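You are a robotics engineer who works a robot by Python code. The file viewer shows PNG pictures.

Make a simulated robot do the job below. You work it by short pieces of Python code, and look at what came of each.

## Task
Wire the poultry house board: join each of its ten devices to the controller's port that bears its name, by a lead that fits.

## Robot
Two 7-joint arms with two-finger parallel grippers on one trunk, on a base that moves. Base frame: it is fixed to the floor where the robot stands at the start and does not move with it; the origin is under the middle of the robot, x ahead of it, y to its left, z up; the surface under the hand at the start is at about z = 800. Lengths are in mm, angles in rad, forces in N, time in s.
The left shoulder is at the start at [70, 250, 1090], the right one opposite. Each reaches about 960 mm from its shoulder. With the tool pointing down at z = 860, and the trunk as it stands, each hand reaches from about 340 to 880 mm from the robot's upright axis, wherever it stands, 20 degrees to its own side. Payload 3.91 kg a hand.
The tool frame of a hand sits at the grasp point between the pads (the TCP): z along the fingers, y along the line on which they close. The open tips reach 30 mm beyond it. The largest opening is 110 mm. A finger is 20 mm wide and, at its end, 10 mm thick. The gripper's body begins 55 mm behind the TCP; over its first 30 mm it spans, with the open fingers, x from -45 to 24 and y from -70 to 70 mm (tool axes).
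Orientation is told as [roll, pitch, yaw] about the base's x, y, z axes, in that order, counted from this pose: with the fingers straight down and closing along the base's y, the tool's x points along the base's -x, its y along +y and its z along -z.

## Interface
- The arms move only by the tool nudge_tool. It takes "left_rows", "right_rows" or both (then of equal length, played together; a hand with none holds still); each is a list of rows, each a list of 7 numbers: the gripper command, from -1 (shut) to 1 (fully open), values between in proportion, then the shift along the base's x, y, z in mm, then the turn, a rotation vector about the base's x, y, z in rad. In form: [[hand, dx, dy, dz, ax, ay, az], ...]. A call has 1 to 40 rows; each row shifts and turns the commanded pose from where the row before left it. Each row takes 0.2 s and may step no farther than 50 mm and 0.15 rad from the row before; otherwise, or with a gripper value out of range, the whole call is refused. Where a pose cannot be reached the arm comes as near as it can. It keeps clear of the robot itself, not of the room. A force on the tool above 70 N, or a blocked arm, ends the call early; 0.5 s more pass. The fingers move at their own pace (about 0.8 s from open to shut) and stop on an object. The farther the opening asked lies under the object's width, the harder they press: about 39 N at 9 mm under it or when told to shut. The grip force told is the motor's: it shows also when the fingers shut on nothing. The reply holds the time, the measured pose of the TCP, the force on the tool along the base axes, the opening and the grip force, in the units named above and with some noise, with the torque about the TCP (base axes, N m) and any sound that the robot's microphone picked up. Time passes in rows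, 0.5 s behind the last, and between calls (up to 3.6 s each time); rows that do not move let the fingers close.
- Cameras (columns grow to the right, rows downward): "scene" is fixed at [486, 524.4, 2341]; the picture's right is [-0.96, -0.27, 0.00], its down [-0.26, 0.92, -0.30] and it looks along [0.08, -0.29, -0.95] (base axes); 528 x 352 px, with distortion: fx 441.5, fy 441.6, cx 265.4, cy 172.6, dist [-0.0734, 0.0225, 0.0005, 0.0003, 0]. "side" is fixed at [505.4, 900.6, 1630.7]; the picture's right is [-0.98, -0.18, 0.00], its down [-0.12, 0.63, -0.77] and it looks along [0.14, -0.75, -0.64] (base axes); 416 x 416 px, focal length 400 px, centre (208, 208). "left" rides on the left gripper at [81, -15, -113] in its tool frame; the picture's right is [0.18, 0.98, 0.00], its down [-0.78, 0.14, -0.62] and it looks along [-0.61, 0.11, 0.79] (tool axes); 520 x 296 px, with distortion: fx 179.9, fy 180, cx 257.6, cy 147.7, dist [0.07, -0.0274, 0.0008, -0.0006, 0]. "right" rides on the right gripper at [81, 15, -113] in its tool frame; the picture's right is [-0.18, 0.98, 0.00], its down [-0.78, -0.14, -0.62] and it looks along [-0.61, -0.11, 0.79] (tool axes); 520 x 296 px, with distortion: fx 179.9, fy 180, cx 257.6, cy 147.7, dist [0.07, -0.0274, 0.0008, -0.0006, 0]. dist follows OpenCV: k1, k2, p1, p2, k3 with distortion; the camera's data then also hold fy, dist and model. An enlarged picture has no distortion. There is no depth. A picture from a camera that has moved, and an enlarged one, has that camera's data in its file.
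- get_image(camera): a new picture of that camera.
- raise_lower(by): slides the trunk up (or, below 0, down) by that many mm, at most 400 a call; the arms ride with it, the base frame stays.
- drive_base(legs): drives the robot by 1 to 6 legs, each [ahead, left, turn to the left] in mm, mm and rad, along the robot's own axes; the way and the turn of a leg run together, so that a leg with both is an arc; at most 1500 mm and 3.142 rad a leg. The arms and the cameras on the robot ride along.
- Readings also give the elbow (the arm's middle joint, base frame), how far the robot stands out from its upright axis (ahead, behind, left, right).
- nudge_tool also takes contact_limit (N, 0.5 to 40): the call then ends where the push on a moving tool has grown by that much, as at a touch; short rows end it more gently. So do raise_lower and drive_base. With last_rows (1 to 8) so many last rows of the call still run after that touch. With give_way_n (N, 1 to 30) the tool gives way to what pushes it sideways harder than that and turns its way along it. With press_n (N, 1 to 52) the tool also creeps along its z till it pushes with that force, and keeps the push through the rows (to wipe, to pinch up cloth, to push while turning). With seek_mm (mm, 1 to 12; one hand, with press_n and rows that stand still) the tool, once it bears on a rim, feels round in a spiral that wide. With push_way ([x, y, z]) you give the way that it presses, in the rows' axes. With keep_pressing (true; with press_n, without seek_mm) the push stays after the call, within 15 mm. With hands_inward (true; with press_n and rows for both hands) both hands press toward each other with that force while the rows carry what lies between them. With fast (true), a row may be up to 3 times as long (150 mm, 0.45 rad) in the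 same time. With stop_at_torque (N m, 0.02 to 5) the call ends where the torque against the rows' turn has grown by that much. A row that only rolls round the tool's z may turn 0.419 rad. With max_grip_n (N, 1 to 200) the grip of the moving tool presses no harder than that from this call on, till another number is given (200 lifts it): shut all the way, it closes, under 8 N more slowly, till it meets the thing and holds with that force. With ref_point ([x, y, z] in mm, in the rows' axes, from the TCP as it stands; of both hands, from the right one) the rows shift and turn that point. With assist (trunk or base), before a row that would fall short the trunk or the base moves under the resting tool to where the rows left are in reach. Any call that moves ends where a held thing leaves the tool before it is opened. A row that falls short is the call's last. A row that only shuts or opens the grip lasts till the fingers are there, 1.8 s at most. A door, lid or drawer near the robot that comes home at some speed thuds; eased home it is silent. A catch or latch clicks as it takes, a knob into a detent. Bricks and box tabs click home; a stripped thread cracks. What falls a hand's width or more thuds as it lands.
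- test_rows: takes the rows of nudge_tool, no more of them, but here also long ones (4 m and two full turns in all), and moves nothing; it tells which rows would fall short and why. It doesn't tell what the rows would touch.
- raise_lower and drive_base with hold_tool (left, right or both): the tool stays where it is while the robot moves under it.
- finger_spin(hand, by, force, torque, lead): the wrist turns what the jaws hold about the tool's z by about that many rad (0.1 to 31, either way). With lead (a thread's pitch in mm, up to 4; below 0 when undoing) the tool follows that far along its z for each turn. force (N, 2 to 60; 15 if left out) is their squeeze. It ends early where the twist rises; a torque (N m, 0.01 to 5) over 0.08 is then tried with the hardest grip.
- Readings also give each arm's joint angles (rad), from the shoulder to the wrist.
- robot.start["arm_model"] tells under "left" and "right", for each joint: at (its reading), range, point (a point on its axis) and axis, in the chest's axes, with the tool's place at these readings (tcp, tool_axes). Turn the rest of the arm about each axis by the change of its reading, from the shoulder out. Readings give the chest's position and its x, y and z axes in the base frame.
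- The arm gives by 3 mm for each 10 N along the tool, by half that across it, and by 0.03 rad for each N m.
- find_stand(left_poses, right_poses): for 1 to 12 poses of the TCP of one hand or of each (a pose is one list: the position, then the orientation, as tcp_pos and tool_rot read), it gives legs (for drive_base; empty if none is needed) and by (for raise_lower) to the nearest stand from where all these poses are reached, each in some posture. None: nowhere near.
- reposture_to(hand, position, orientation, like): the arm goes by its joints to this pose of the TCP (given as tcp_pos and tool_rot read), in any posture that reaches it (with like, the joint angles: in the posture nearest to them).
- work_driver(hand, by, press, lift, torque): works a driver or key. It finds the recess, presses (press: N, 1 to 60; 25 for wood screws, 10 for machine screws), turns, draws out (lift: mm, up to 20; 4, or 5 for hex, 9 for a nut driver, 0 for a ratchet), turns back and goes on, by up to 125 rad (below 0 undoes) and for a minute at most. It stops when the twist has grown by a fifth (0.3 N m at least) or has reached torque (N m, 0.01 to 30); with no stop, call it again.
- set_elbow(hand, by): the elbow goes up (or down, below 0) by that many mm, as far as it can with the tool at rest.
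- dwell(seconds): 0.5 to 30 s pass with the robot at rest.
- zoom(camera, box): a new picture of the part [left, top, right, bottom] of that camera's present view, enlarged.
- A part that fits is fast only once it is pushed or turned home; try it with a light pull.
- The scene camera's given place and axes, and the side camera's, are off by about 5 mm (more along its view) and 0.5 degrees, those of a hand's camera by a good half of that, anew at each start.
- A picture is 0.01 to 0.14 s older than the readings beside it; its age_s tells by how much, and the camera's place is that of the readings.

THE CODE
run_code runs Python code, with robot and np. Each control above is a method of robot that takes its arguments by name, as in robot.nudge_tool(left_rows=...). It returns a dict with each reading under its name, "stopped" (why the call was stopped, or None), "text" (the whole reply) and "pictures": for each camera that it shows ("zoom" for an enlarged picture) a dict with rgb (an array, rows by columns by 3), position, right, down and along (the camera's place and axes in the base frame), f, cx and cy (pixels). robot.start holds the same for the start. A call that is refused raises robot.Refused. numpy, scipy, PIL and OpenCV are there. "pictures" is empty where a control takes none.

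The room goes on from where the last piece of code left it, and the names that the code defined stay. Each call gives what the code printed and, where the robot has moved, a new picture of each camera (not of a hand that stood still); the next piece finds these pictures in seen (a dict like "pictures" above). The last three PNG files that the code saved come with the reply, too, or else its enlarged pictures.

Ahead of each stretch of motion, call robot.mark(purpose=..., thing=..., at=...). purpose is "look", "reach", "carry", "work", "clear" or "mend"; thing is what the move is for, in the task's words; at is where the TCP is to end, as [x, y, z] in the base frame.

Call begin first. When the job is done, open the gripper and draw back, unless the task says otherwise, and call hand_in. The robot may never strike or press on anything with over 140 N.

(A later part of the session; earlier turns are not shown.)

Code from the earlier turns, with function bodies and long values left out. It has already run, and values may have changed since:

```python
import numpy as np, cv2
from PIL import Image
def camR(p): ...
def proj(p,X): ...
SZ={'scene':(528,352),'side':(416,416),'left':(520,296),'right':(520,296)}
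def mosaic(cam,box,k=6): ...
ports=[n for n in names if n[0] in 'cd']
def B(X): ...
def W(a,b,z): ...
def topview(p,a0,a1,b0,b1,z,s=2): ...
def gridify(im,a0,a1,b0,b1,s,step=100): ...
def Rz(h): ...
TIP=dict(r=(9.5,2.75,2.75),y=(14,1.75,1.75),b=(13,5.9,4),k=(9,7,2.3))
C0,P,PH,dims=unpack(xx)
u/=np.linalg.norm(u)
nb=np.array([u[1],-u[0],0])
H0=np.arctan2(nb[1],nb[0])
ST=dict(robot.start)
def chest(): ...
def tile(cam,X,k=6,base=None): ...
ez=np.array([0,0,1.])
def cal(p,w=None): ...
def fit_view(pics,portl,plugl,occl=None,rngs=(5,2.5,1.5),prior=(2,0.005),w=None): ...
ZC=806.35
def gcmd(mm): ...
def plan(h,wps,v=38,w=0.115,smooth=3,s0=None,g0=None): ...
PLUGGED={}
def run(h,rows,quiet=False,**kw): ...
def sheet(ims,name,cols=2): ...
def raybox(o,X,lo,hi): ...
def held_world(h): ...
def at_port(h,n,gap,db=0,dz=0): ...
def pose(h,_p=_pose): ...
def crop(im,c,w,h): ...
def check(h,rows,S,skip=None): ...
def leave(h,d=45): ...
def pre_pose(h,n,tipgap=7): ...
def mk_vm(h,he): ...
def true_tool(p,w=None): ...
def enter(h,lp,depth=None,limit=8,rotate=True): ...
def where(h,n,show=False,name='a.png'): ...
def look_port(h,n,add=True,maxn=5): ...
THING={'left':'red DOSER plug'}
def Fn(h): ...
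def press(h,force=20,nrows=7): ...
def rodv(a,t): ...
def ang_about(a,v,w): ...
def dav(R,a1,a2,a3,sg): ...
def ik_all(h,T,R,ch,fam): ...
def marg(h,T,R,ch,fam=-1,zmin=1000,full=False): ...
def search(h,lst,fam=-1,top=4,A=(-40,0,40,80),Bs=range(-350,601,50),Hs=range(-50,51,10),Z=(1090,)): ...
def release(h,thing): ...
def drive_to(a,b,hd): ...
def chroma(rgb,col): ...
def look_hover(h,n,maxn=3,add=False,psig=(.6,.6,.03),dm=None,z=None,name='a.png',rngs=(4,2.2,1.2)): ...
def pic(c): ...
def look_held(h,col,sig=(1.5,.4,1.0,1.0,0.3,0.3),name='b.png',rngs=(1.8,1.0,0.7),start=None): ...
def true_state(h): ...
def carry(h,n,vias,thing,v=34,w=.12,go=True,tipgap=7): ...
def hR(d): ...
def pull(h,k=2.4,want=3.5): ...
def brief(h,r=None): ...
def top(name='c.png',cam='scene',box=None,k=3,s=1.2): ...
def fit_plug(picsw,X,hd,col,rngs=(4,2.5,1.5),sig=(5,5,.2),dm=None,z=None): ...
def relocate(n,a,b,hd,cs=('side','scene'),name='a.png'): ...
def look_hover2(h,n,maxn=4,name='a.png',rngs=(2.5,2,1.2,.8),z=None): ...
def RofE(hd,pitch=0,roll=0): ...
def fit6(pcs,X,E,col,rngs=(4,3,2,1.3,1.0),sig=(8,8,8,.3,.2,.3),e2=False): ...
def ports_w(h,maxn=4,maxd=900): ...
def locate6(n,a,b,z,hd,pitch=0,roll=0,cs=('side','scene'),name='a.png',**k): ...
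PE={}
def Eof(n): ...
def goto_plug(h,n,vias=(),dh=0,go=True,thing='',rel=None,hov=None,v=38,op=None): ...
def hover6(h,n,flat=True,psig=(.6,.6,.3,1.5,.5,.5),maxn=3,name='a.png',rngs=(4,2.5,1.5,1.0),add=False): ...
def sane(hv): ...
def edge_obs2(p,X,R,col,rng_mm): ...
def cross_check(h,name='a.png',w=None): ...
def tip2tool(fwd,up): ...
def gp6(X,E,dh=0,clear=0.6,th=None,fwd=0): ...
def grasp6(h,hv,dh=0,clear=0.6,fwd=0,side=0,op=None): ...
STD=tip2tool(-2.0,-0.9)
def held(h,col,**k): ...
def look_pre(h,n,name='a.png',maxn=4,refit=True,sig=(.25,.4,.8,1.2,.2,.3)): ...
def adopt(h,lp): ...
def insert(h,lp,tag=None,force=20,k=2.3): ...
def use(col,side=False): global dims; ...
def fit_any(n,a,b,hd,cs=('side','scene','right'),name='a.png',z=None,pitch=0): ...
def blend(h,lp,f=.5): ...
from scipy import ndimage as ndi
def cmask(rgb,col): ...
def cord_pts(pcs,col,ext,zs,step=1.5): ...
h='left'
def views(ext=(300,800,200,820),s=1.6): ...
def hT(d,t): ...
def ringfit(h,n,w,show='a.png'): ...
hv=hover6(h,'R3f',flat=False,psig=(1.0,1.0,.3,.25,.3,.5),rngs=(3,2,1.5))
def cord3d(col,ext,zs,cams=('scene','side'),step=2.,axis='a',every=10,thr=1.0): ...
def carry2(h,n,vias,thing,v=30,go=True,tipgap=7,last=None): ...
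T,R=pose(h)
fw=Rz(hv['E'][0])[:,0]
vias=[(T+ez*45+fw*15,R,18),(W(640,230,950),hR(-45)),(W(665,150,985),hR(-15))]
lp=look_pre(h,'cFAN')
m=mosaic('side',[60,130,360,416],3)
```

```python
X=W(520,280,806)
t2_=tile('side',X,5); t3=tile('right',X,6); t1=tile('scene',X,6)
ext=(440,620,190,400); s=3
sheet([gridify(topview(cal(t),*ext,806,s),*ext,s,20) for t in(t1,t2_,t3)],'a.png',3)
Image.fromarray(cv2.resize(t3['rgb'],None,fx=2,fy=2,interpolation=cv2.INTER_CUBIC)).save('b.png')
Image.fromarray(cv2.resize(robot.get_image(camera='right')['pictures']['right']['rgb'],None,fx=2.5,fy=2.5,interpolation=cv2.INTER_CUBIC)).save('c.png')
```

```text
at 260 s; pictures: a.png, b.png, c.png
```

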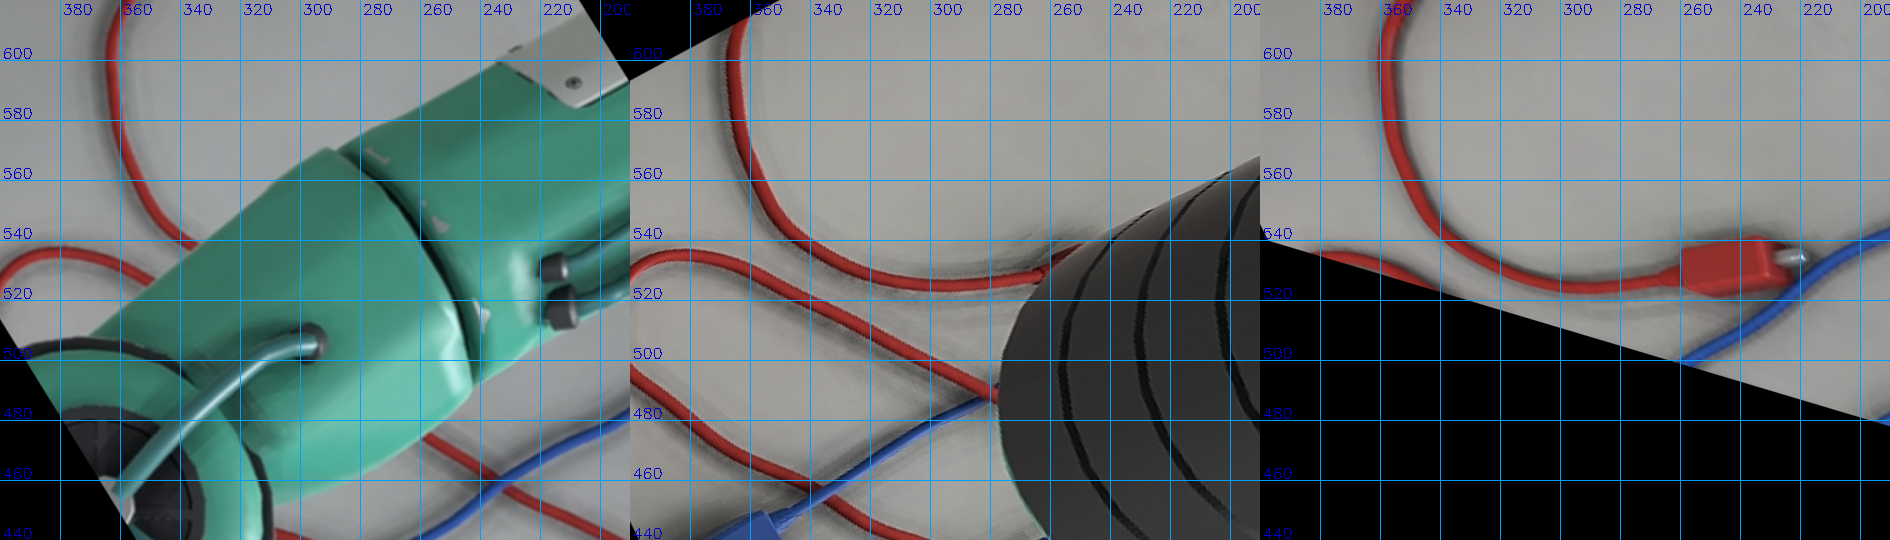

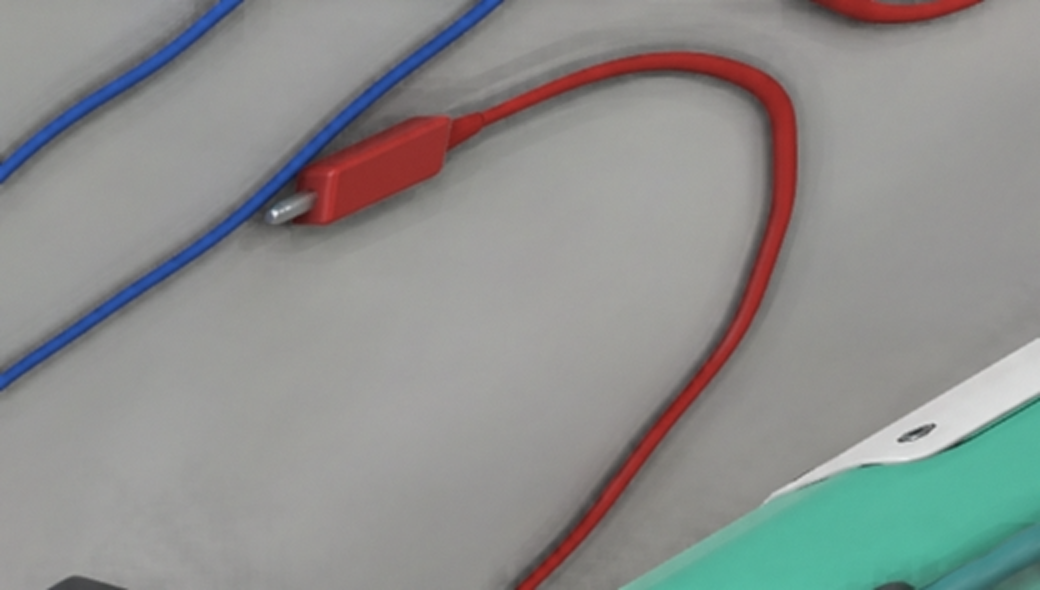

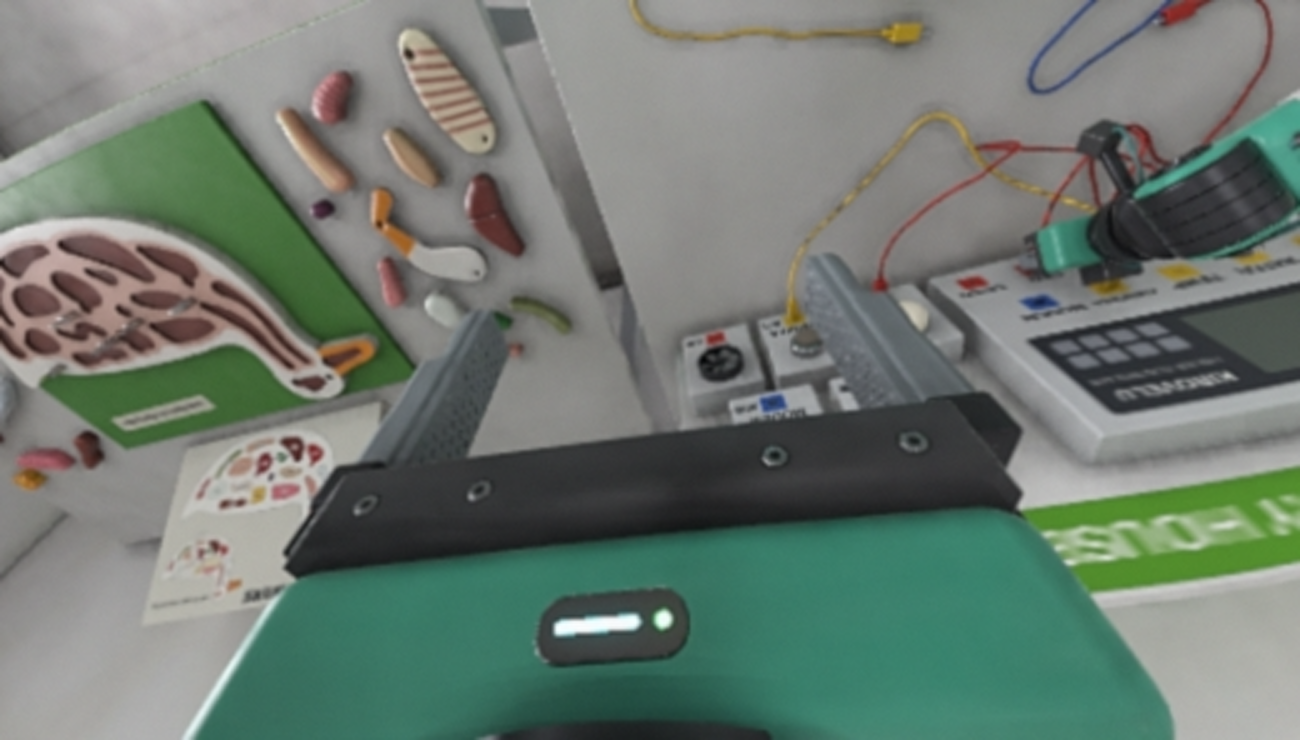

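```python
fit_any('R3g',532,241,-81,cs=('right',),z=ZC+1.1,name='b.png')
P['R3g']=W(*B(P['R3g'])[:2],ZC+1.1) if abs(P['R3g'][2]-ZC-1.1)<1 else W(532,242,ZC+1.1)
PE['R3g']=np.array([H0+np.radians(-80),0,0]); PH['R3g']=PE['R3g'][0]; use('r',True)
goto_plug('left','R3g',vias=[(W(630,140,975),hR(-15)),(W(545,230,960),hR(-70))],rel='cFAN',thing='red lead for the fan',op=gcmd(22),go=True,v=36)
X=P['R3g']; ext=(470,590,180,320); s=5
sheet([gridify(topview(cal(tile(c,X,k)),*ext,806,s),*ext,s,20) for c,k in(('scene',6),('left',3))],'a.png',2)
```

```text
view right [ 0.52 -1.86  0.68] [-0.14  0.11  0.81] ['dFAN', 'cMODEM', 'cSIREN', 'cMODEM', 'cSIREN', 'cTEMP'] 0.31
0 [531.72 239.85 806.29] [-80.79  -0.65   1.32] [58] 56.6
45 [531.74 239.75 806.46] [-76.47  10.19  42.7 ] [58] 52.0
90 [531.75 239.98 806.17] [-79.53   1.2   75.7 ] [56] 50.0
-45 [531.69 239.62 806.64] [-74.71  14.79 -34.69] [56] 51.7
=> [531.72 239.85 806.29] [-80.79  -0.65   1.32] flat
19 rows; every row is in reach | f_table=47.5@19 f_face=2.7@0 f_plugged=6.6@3 b_face=19.6@0 b_plugged=2.8@1 | {'q': array([ 1.42,  1.52, -1.61,  1.98,  2.09, -0.98, -1.05]), 'margin': np.float64(0.35), 'elbow_min': 1065, 'err': np.float64(0.0), 'elbow': array([ 191.,  560., 1083.])}
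at grasp {'f_table': 2.5, 'b_table': 24.2} margin 0.55
t=266.5 tcp=[527.09 256.64 874.9 ] hd=-79.4 roll=0.0 tilt=40.4 F=[0.6  0.07 0.2 ] w=22.0 gf=0.1 q=[ 1.32  1.53 -1.51  2.    2.08 -0.96 -1.04] el=[ 187.  558. 1083.]
at 267 s; pictures: scene, left, side, b.png, a.png
```

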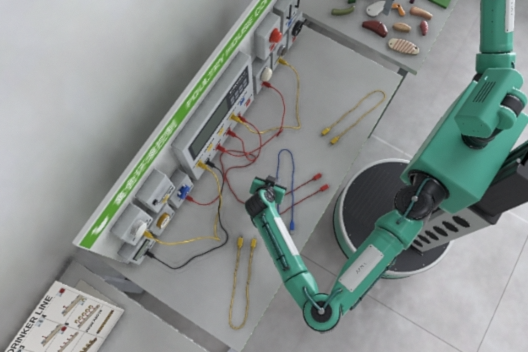

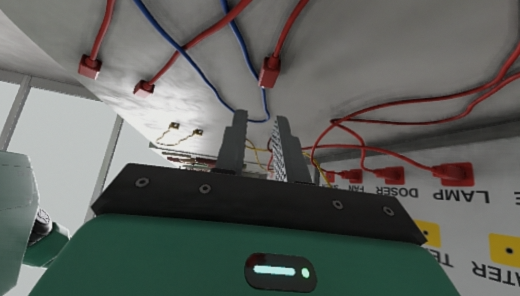

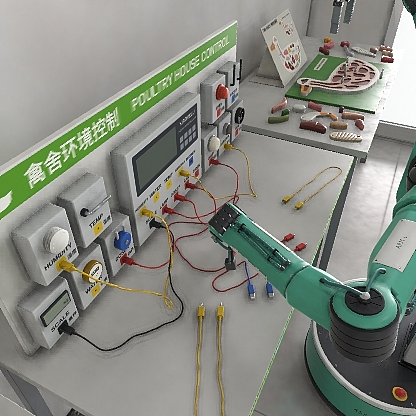

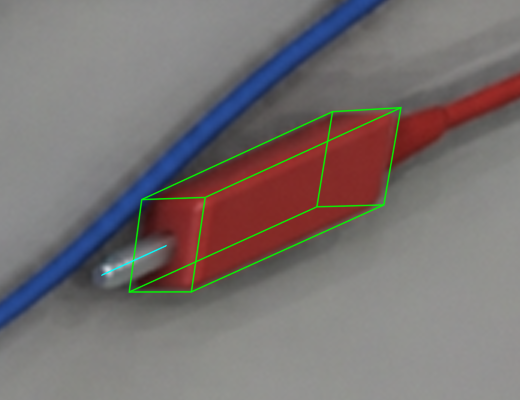

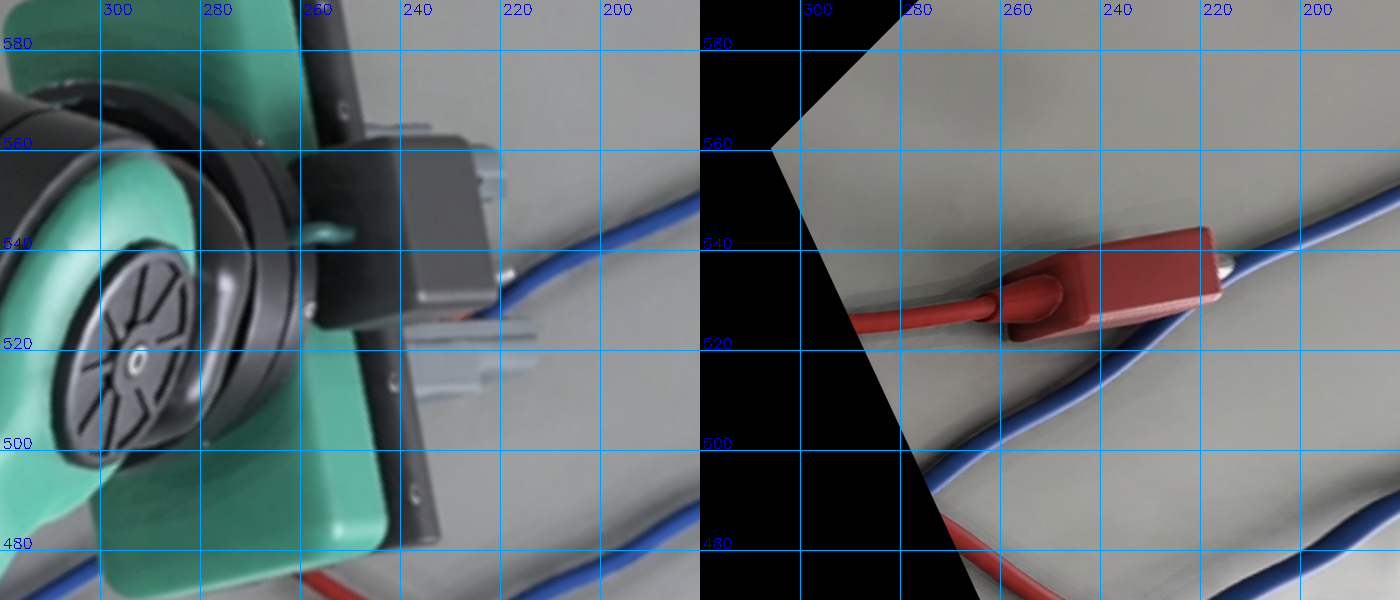

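```python
use('r'); P['R3g']=W(531.7,239.9,ZC); PE['R3g']=np.array([H0+np.radians(-80.8),0,0]); PH['R3g']=PE['R3g'][0]
hv=hover6(h,'R3g',flat=True,psig=(1.0,1.0,.3,1.0,.3,.5)); print(sane(hv))
T,R=pose(h); print('tool y . left',R[:,1]@np.cross(ez,Rz(PH['R3g'])[:,0]))
```

```text
hover R3g w [ 0.06 -0.65 -1.4 ] [0.51 1.73 0.  ] ['cWATER'] 26 edge px 0.45 plug moved [ 0.34  0.58 -0.  ] [0.04 0.   0.  ] true-read [-0.56 -0.47 -0.07]
True
tool y . left 0.9996853180562273
at 267 s; pictures: a.png
```

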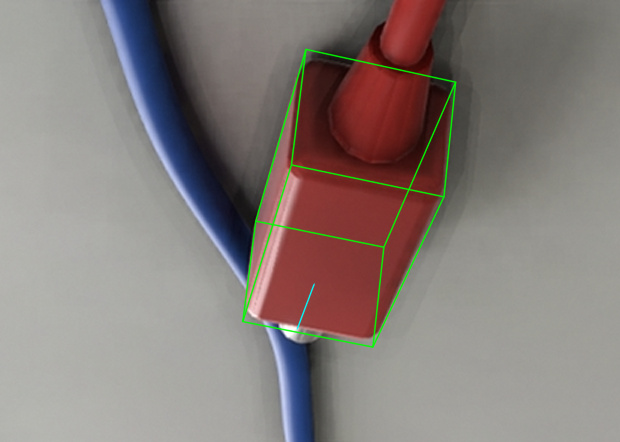

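```python
grasp6(h,hv,clear=0.9,side=2.2); held(h,'r')
Image.fromarray(cv2.resize(tile(h,hv['X'],3)['rgb'],None,fx=2,fy=2,interpolation=cv2.INTER_CUBIC)).save('a.png')
top('c.png')
```

```text
{'f_table': (0.9, 6)}
t=268.5 tcp=[530.81 256.35 832.8 ] hd=-81.0 roll=-0.1 tilt=39.9 F=[-1.83  0.21  4.2 ] w=13.8 gf=38.7 q=[ 1.25  1.49 -1.54  1.94  2.08 -0.91 -1.13] el=[ 200.  557. 1077.]
inhand n 44 rms 2.51 v [ 0.01 -0.49 -0.44 -6.33 -3.12  0.11] tool [ 2.43 -1.4  28.62] rot vs nominal [ 0.19 -6.28 -3.17]
held: rel [  1.98 -23.37 154.97] plug centre from fingertip centre (fwd,side,up) [-1.99 -0.49 -1.34] rot [ 0.11 -6.33 -3.12] tilt 39.89 z-ZC 3.52
at 269 s; pictures: scene, left, side, b.png, a.png, c.png
```

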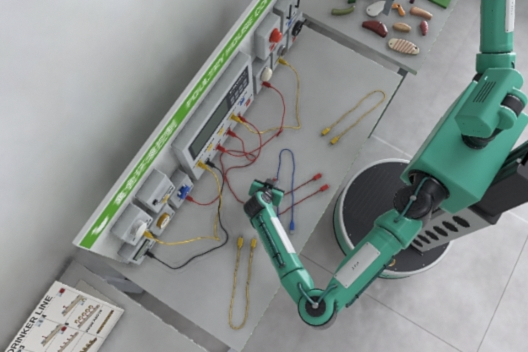

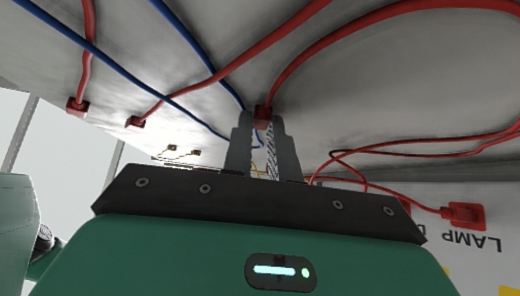

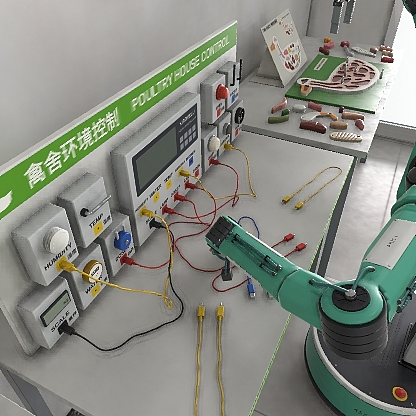

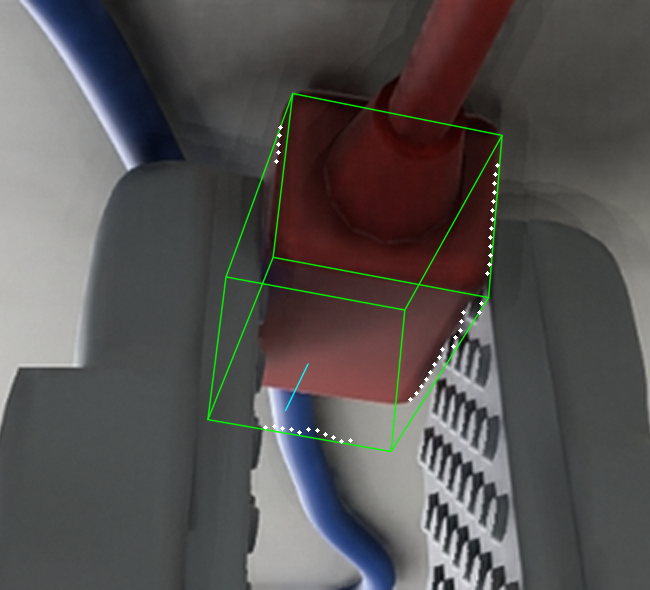

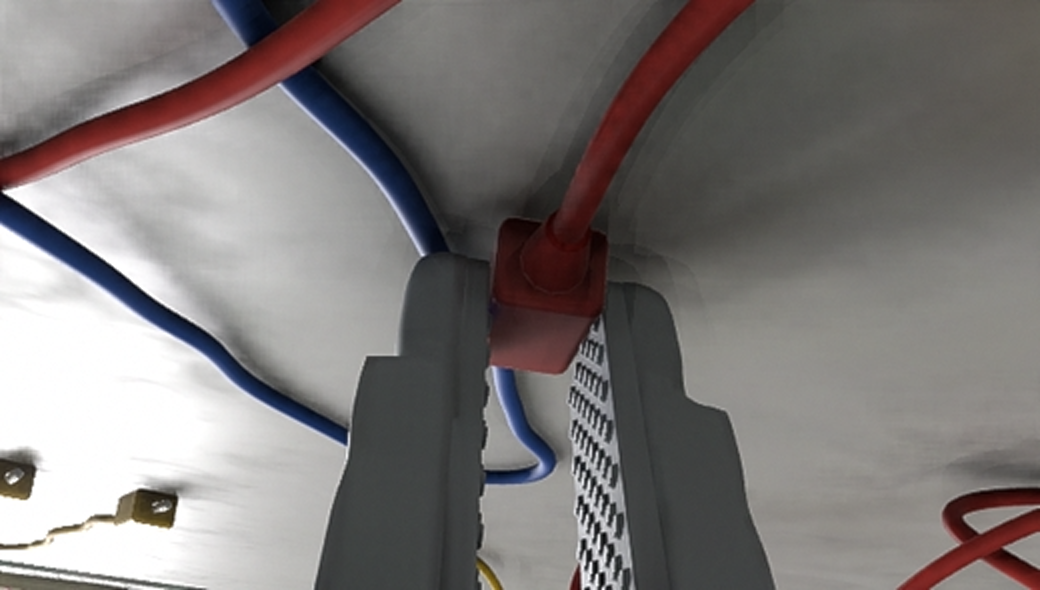

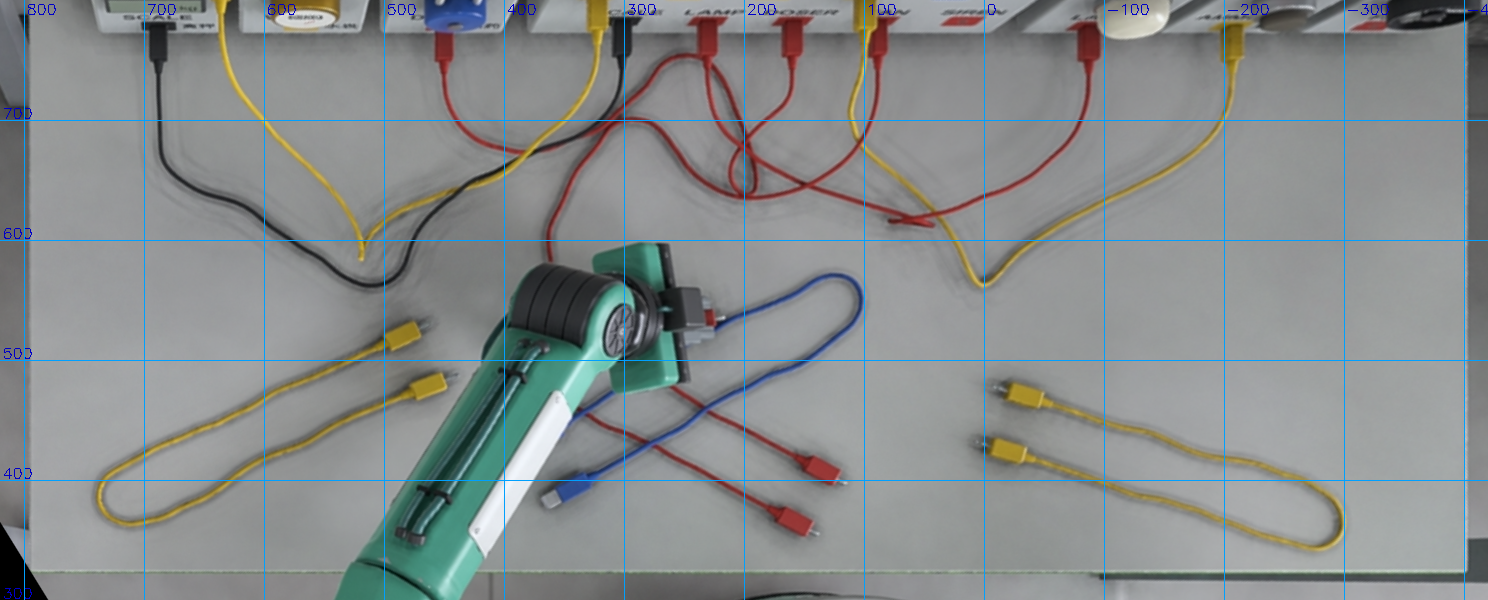

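```python
print(STD, tip2tool(-2,-0.9))
p=held(h,'r',start=tip2tool(-2,-4.3),sig=(.5,.3,1.0,.8,.1,.3))
```

```text
[ 2.11  0.   29.4 ] [ 2.11  0.   29.4 ]
inhand n 51 rms 0.71 v [-0.07  0.15  0.96 -0.27  0.   -0.14] tool [ 3.78 -0.75 30.1 ] rot vs nominal [-0.05 -0.22 -0.04]
held: rel [  2.86 -25.24 155.39] plug centre from fingertip centre (fwd,side,up) [-2.07  0.15 -3.34] rot [-0.14 -0.27  0.  ] tilt 39.89 z-ZC 1.51
at 269 s; pictures: b.png
```

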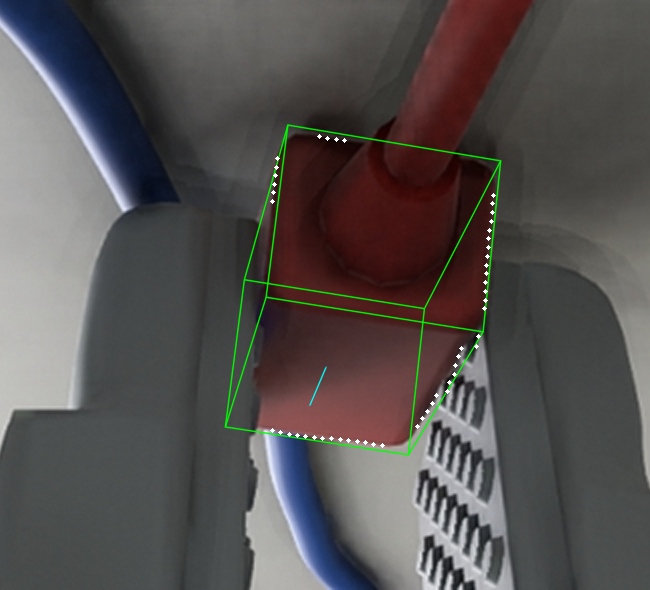

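```python
T,R=pose(h)
vias=[(T+ez*50,R,20),(W(500,190,1050),hT(-65,45)),(W(520,50,1130),hT(-40,52)),(W(580,-130,1040),hT(-20,46)),(W(640,-270,930),hR(-3))]
carry(h,'dFAN',vias,'red lead for the fan',v=34,go=False)
Ts,Rs=at_port(h,'dFAN',0); print(marg(h,Ts,Rs,chest(),full=True)); print(ST['left_joint angles'], ST['trunk travel left (down, up)'])
```

```text
31 rows; every row is in reach | f_table=4.5@0 f_face=20.4@31 f_knob=20.8@31 b_table=26.2@0 b_face=38.1@31 b_knob=20.8@31 | {'q': array([ 1.48, -0.12, -1.63,  1.09,  0.83, -1.35,  1.44]), 'margin': np.float64(0.17), 'elbow_min': 1057, 'err': np.float64(0.0), 'elbow': array([ 488.,   57., 1057.])}
(np.float64(0.36160456382884654), array([ 1.47, -0.14, -1.6 ,  1.02,  0.81, -1.33,  1.38]), array([ 480.97,  -83.8 , 1051.12]))
[1.253, 1.487, -1.543, 1.944, 2.082, -0.911, -1.133] [-525.0, 415.0]
at 269 s; pictures: scene, side
```

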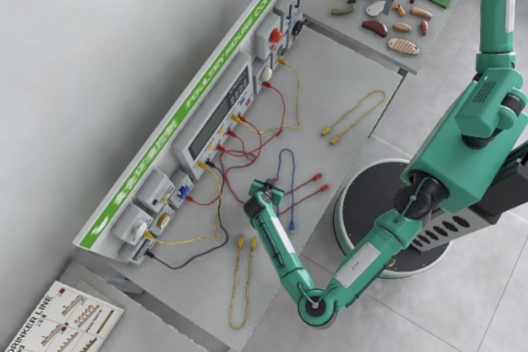

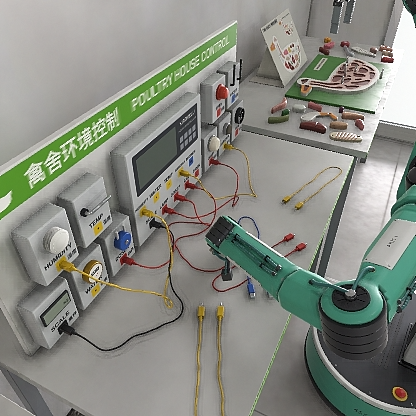

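```python
carry(h,'dFAN',vias,'red lead for the fan',v=34)
lp=look_pre(h,'dFAN'); top('c.png')
m=mosaic('side',[60,130,360,416],3); Image.fromarray(m['rgb']).save('b.png')
```

```text
31 rows; every row is in reach | f_table=4.5@0 f_face=20.4@31 f_knob=20.8@31 b_table=26.2@0 b_face=38.1@31 b_knob=20.8@31 | {'q': array([ 1.48, -0.12, -1.63,  1.09,  0.83, -1.35,  1.44]), 'margin': np.float64(0.17), 'elbow_min': 1057, 'err': np.float64(0.0), 'elbow': array([ 488.,   57., 1057.])}
t=275.9 tcp=[ 718.55 -293.88  874.7 ] hd=-0.0 roll=0.3 tilt=39.7 F=[-0.22  0.77 -1.3 ] w=13.8 gf=38.8 q=[ 1.52 -0.11 -1.69  1.12  0.88 -1.33  1.48] el=[ 494.   59. 1071.]
view [0. 0. 0.] [0. 0. 0.] [] None
inhand n 52 rms 0.98 v [-0.28 -0.05  0.   -0.71 -0.05 -0.82] tool [ 3.32 -0.78 32.27] rot vs nominal [-1.07 -0.89 -0.16]
tip-port: table fit [-4.58  0.93 -3.7 ] refit [-4.86  0.87 -3.41] rot [ 0.05  0.11 -0.13] [-0.76 -0.6  -0.17]
at 276 s; pictures: scene, left, side, a.png, c.png, b.png
```

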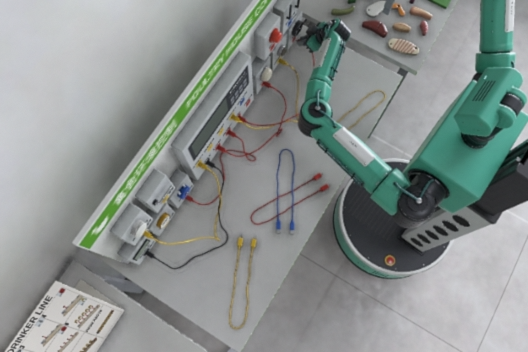

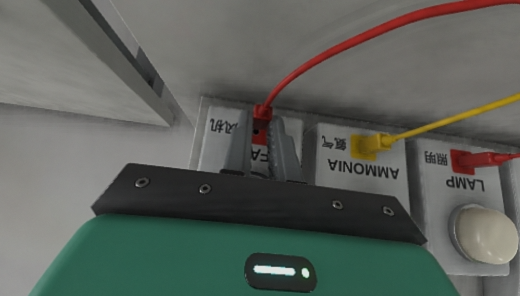

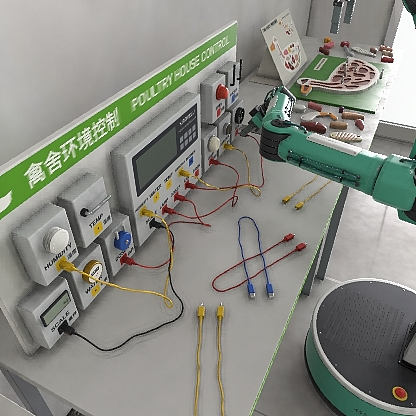

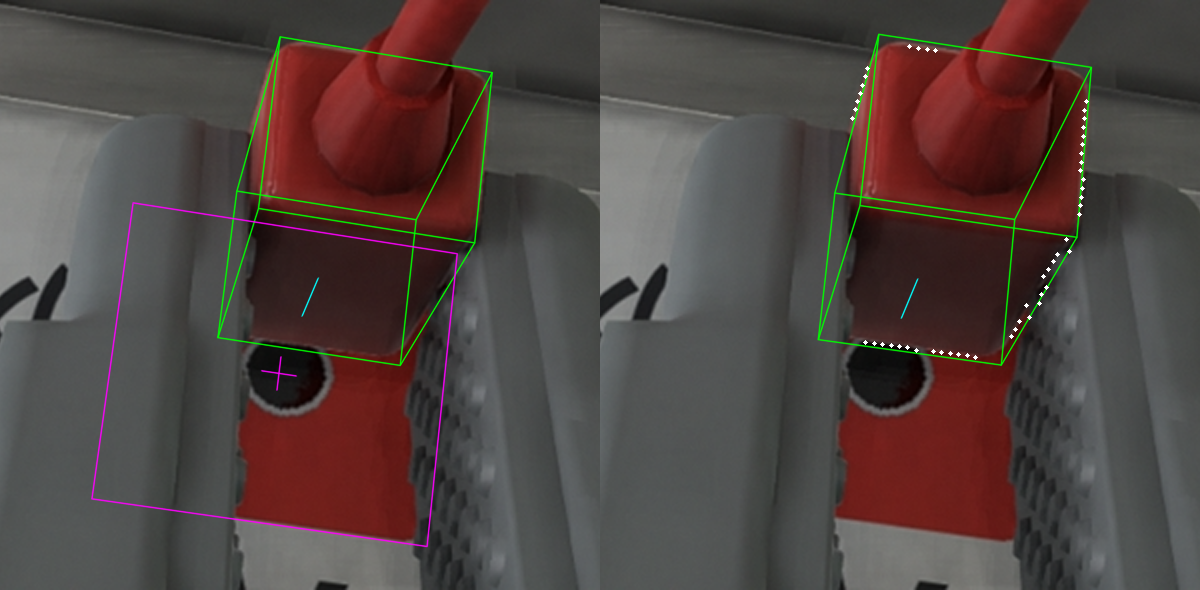

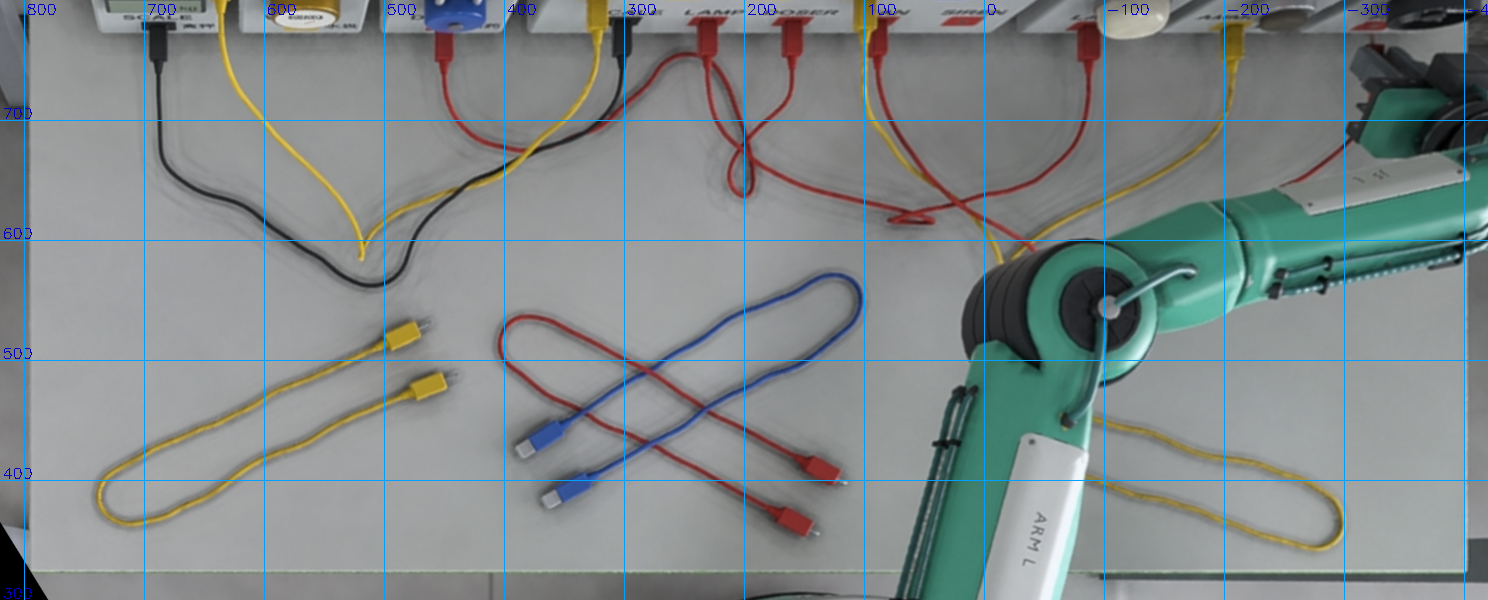

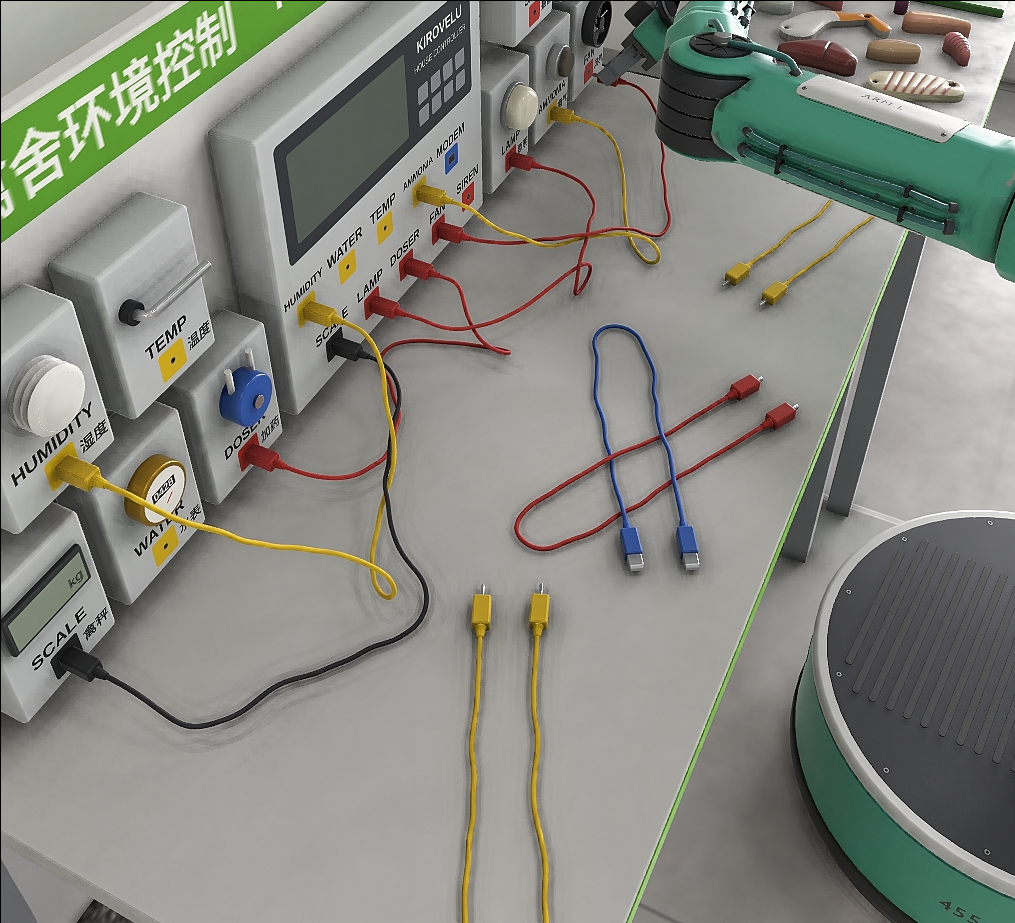

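```python
ringfit(h,'dFAN',lp['w'],'b.png')
```

```text
dFAN 2499 [ 0.54 -0.36  3.68]
at 276 s; pictures: b.png
```

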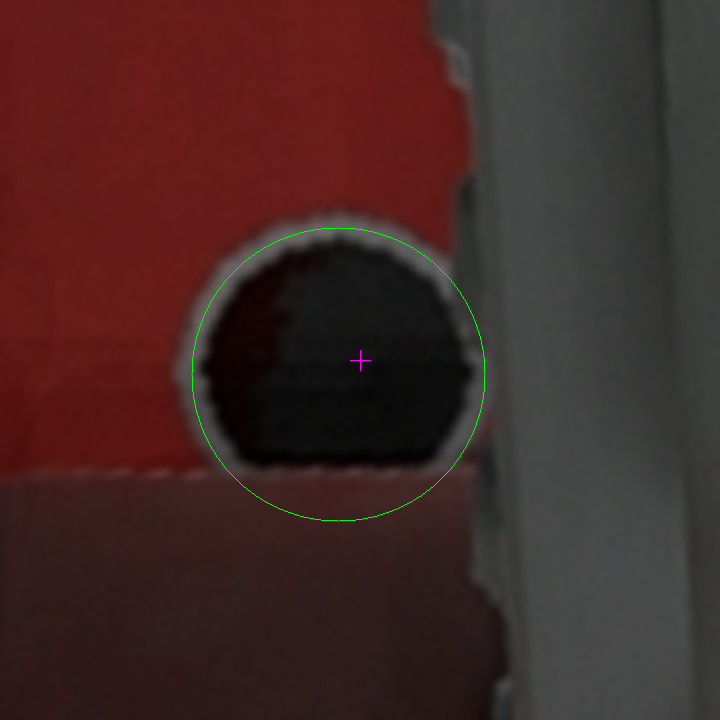

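```python
USEPL=True
def visible_ports(h,base,oc,maxd=420):
    out=[]; pc=dict(base)
    for n in ports:
        if n in PLUGGED and not USEPL: continue
        d=P[n]-pc['position']
        if d@camR(pc)[:,2]<40 or np.linalg.norm(d)>maxd: continue
        c=proj(pc,P[n]); q=d@camR(pc)
        if abs(q[0]/q[2])>1.35 or abs(q[1]/q[2])>.8: continue
        if 12<c[0]<508 and 12<c[1]<284 and not oc(pc,P[n]): out.append((np.linalg.norm(d)+200*(n in PLUGGED),n))
    return [n for _,n in sorted(out)]
def plug_occ(p,Q):
    Rb=Rz(H0)
    for n in PLUGGED:
        if np.linalg.norm(P[n]-Q)<90 and raybox(Rb.T@(p['position']-P[n]),Rb.T@(Q-P[n]),np.array([-45,-8.3,-8.3]),np.array([-.3,8.3,8.3])): return True
    return False
def look_port(h,n,add=True,maxn=5):
    base=robot.get_image(camera=h)['pictures'][h]; T,R=pose(h)
    def oc1(p,Q):
        o=R.T@(p['position']-T); Q=R.T@(Q-T)
        return raybox(o,Q,np.array([-26,-60,-130]),np.array([26,60,-53])) or raybox(o,Q,np.array([-12,-24,-60]),np.array([12,24,33]))
    oc2=lambda p,Q:oc1(p,Q) or plug_occ(p,Q)
    vp=[m for m in visible_ports(h,base,oc1,480) if m!=n][:maxn]
    X,Rp=held_world(h)
    pics=[tile(h,np.array([X,P[n]]),6,base)]+[tile(h,P[m],6,base) for m in vp]
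    w,items,e=fit_view(pics[1:],vp,[],occl=oc2,prior=(1.2,.002),rngs=(4,2.2,1.2))
    print('view',w[:3],w[3:]*1e3,[(i[2],len(i[3]['k'])) for i in items],e and round(e,2))
    return pics,vp,w
lp=look_pre(h,'dFAN'); ringfit(h,'dFAN',lp['w'],'b.png')
```

```text
view [-0.12 -0.47  0.2 ] [ 0.08 -0.16  0.64] [('dAMM', 19), ('dLAMP', 21)] 0.13
inhand n 52 rms 0.99 v [-0.28 -0.05  0.   -0.7  -0.05 -0.8 ] tool [ 3.17 -1.17 32.11] rot vs nominal [-1.05 -0.89 -0.12]
tip-port: table fit [-4.57  0.56 -3.48] refit [-4.85  0.5  -3.19] rot [ 0.06  0.11 -0.09] [-0.74 -0.59 -0.13]
dFAN 4750 [-0.24 -0.36  4.04]
at 276 s; pictures: a.png, b.png
```

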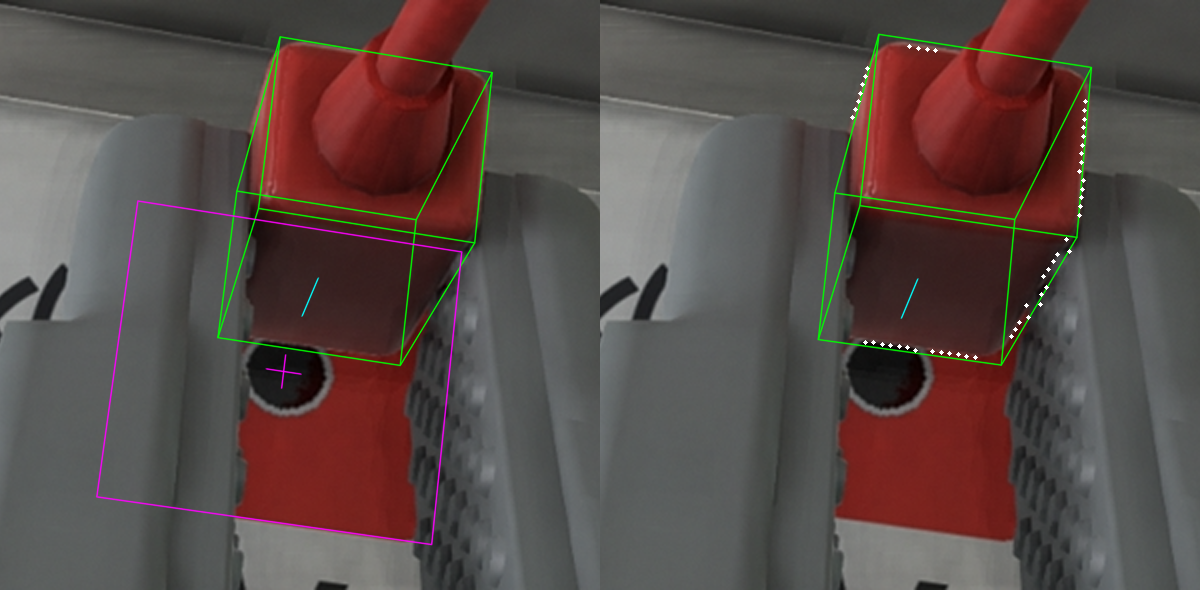

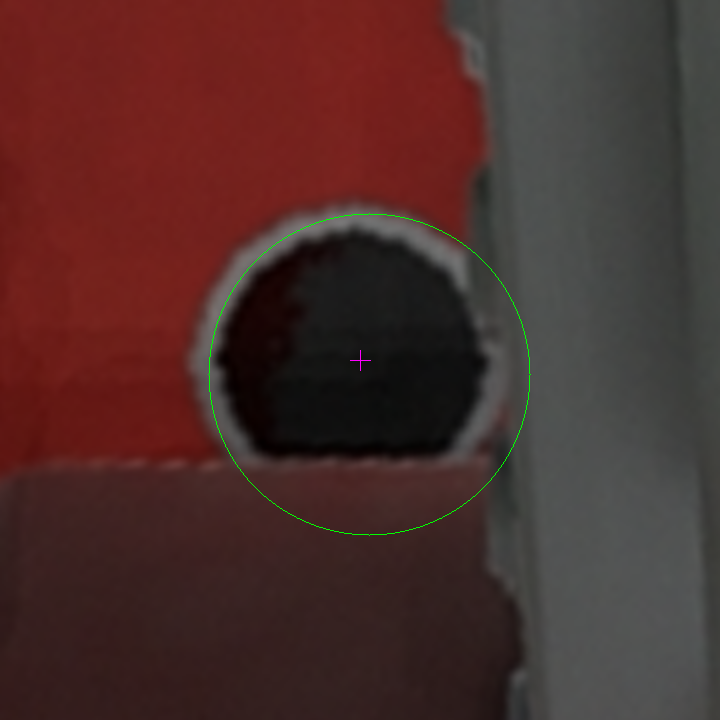

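```python
l2=blend(h,lp); l2['tip']=l2['tip']-u*0.15
ok,wh=insert(h,l2,'R3',k=2.45)
```

```text
t=278.9 tcp=[ 728.72 -293.06  879.  ] hd=0.2 roll=0.9 tilt=39.4 F=[-0.57  2.02 -0.9 ] w=13.7 gf=38.4 q=[ 1.52 -0.13 -1.68  1.07  0.89 -1.33  1.44] el=[ 489.   57. 1072.]
   !! ['stopped in row 11 (left hand): the force on the tool changed by as much as was asked; the commanded pose now l']
view [-0.1  -1.79 -0.34] [ 0.36 -0.1   0.31] [('dAMM', 19), ('dLAMP', 21)] 0.25
front-port [-4.63  0.48 -0.03] tip-port [ 4.87  0.51 -0.05] rot [0.38 0.11 0.13]
t=280.4 tcp=[ 734.98 -294.61  878.  ] hd=0.1 roll=1.2 tilt=38.3 F=[-20.39   8.44  -1.5 ] w=13.7 gf=38.7 q=[ 1.52 -0.14 -1.67  1.02  0.91 -1.32  1.4 ] el=[ 488.   51. 1070.]
   !! ['heard: snap']
snap True
pulled 9.8 F [ 2.94 -0.83  0.5 ] None []
view [-0.35 -1.47 -0.78] [0.4  0.23 0.74] [('dAMM', 19), ('dLAMP', 21)] 0.26
front-port [ 0.57  0.43 -0.17] tip-port [10.07  0.43 -0.15] rot [ 0.06 -0.16  0.03]
HOME
at 282 s; pictures: scene, left, side, a.png
```

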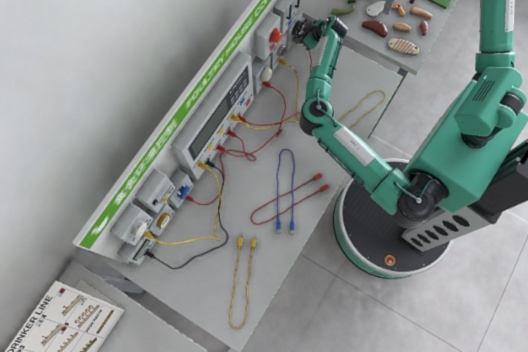

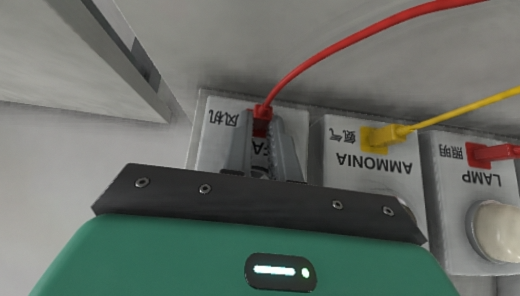

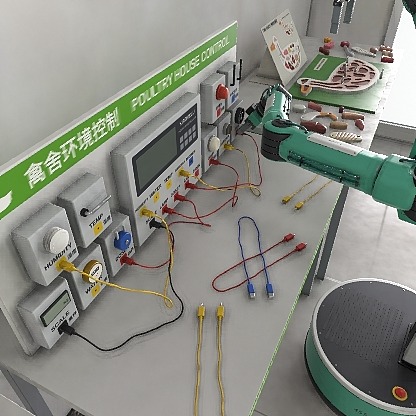

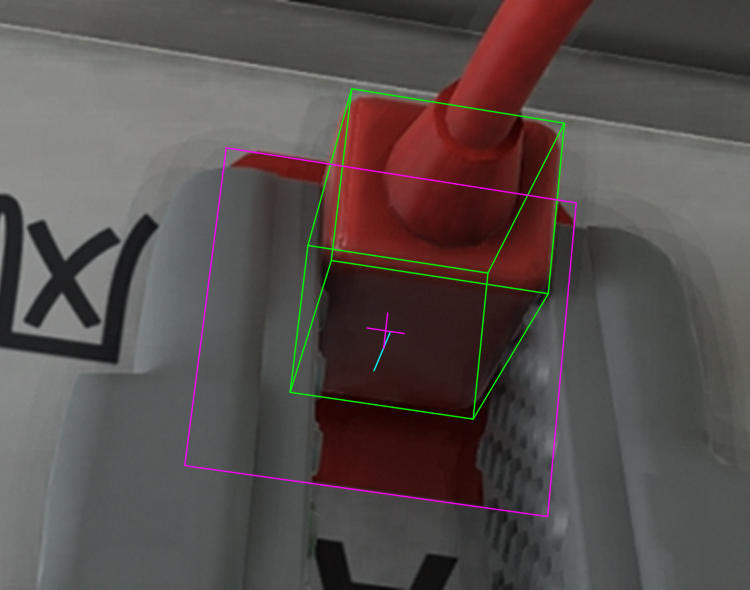

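```python
use('b')
for n in('Ba','Bb','Y4a','Y4b','R4a','R4b','Y1a','Y1b'):
    T,R=gp6(P[n],[PH[n],0,0]); o=marg('left',T,R,chest(),full=True); print(n,B(P[n]),round(np.degrees(PH[n]-H0)),o[0],o[1],None if o[2] is None else B(o[2]))
ims=[cv2.resize(tile('side',(P['Ba']+P['Bb'])/2,6)['rgb'],None,fx=1.5,fy=1.5,interpolation=cv2.INTER_CUBIC)]
for c,n in(('side','cMODEM'),('right','dMODEM')):
    t_=tile(c,P[n],6); ims.append(cv2.resize(crop(t_['rgb'],proj(cal(t_),P[n]),156,156),None,fx=4,fy=4,interpolation=cv2.INTER_CUBIC))
sheet(ims,'a.png',3); print(TIP)
```

```text
Ba [435.93 367.29 805.78] 121 0.10247665442388085 [ 1.99 -0.4   2.42  2.09 -2.72 -0.5   1.63] [ 437.81  -12.6  1229.84]
Bb [394.1  343.49 805.78] 119 0.03881650203693107 [ 2.04 -0.46  2.49  2.23 -2.66 -0.41  1.59] [ 420.38  -35.26 1238.57]
Y4a [470.77 -31.17 805.78] 73 0.026207959099295408 [ 2.21 -0.3  -2.52  1.92  2.04 -1.12  2.98] [ 405.14    4.24 1304.27]
Y4b [424.85 -16.75 805.78] 73 -0.0021346499194891955 [ 2.37 -0.47 -2.57  2.05  2.21 -0.91  2.97] [ 344.48  -50.23 1329.86]
R4a [408.26 136.82 805.78] -118 0.3396771891017183 [ 0.81  1.33 -1.08  2.17  1.97 -1.21 -1.31] [ 236.98  540.32 1021.43]
R4b [365.93 159.52 805.78] -118 0.24076404752019265 [ 0.06  1.34 -0.31  2.27  1.9  -1.31 -1.3 ] [175.01 550.14 993.29]
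Y1a [518.85 483.47 805.78] -56 0.29280274199563827 [-0.8   1.23  0.77  1.63  1.97 -1.2  -1.18] [ 74.14 555.53 997.84]
Y1b [475.92 462.17 805.78] -56 0.2554372241058416 [ 2.43  0.71  2.31  1.79 -2.13 -1.01 -2.74] [ 338.15  416.76 1303.83]
{'r': (9.5, 2.75, 2.75), 'y': (14, 1.75, 1.75), 'b': (13, 5.9, 4), 'k': (9, 7, 2.3)}
at 282 s; pictures: a.png
```

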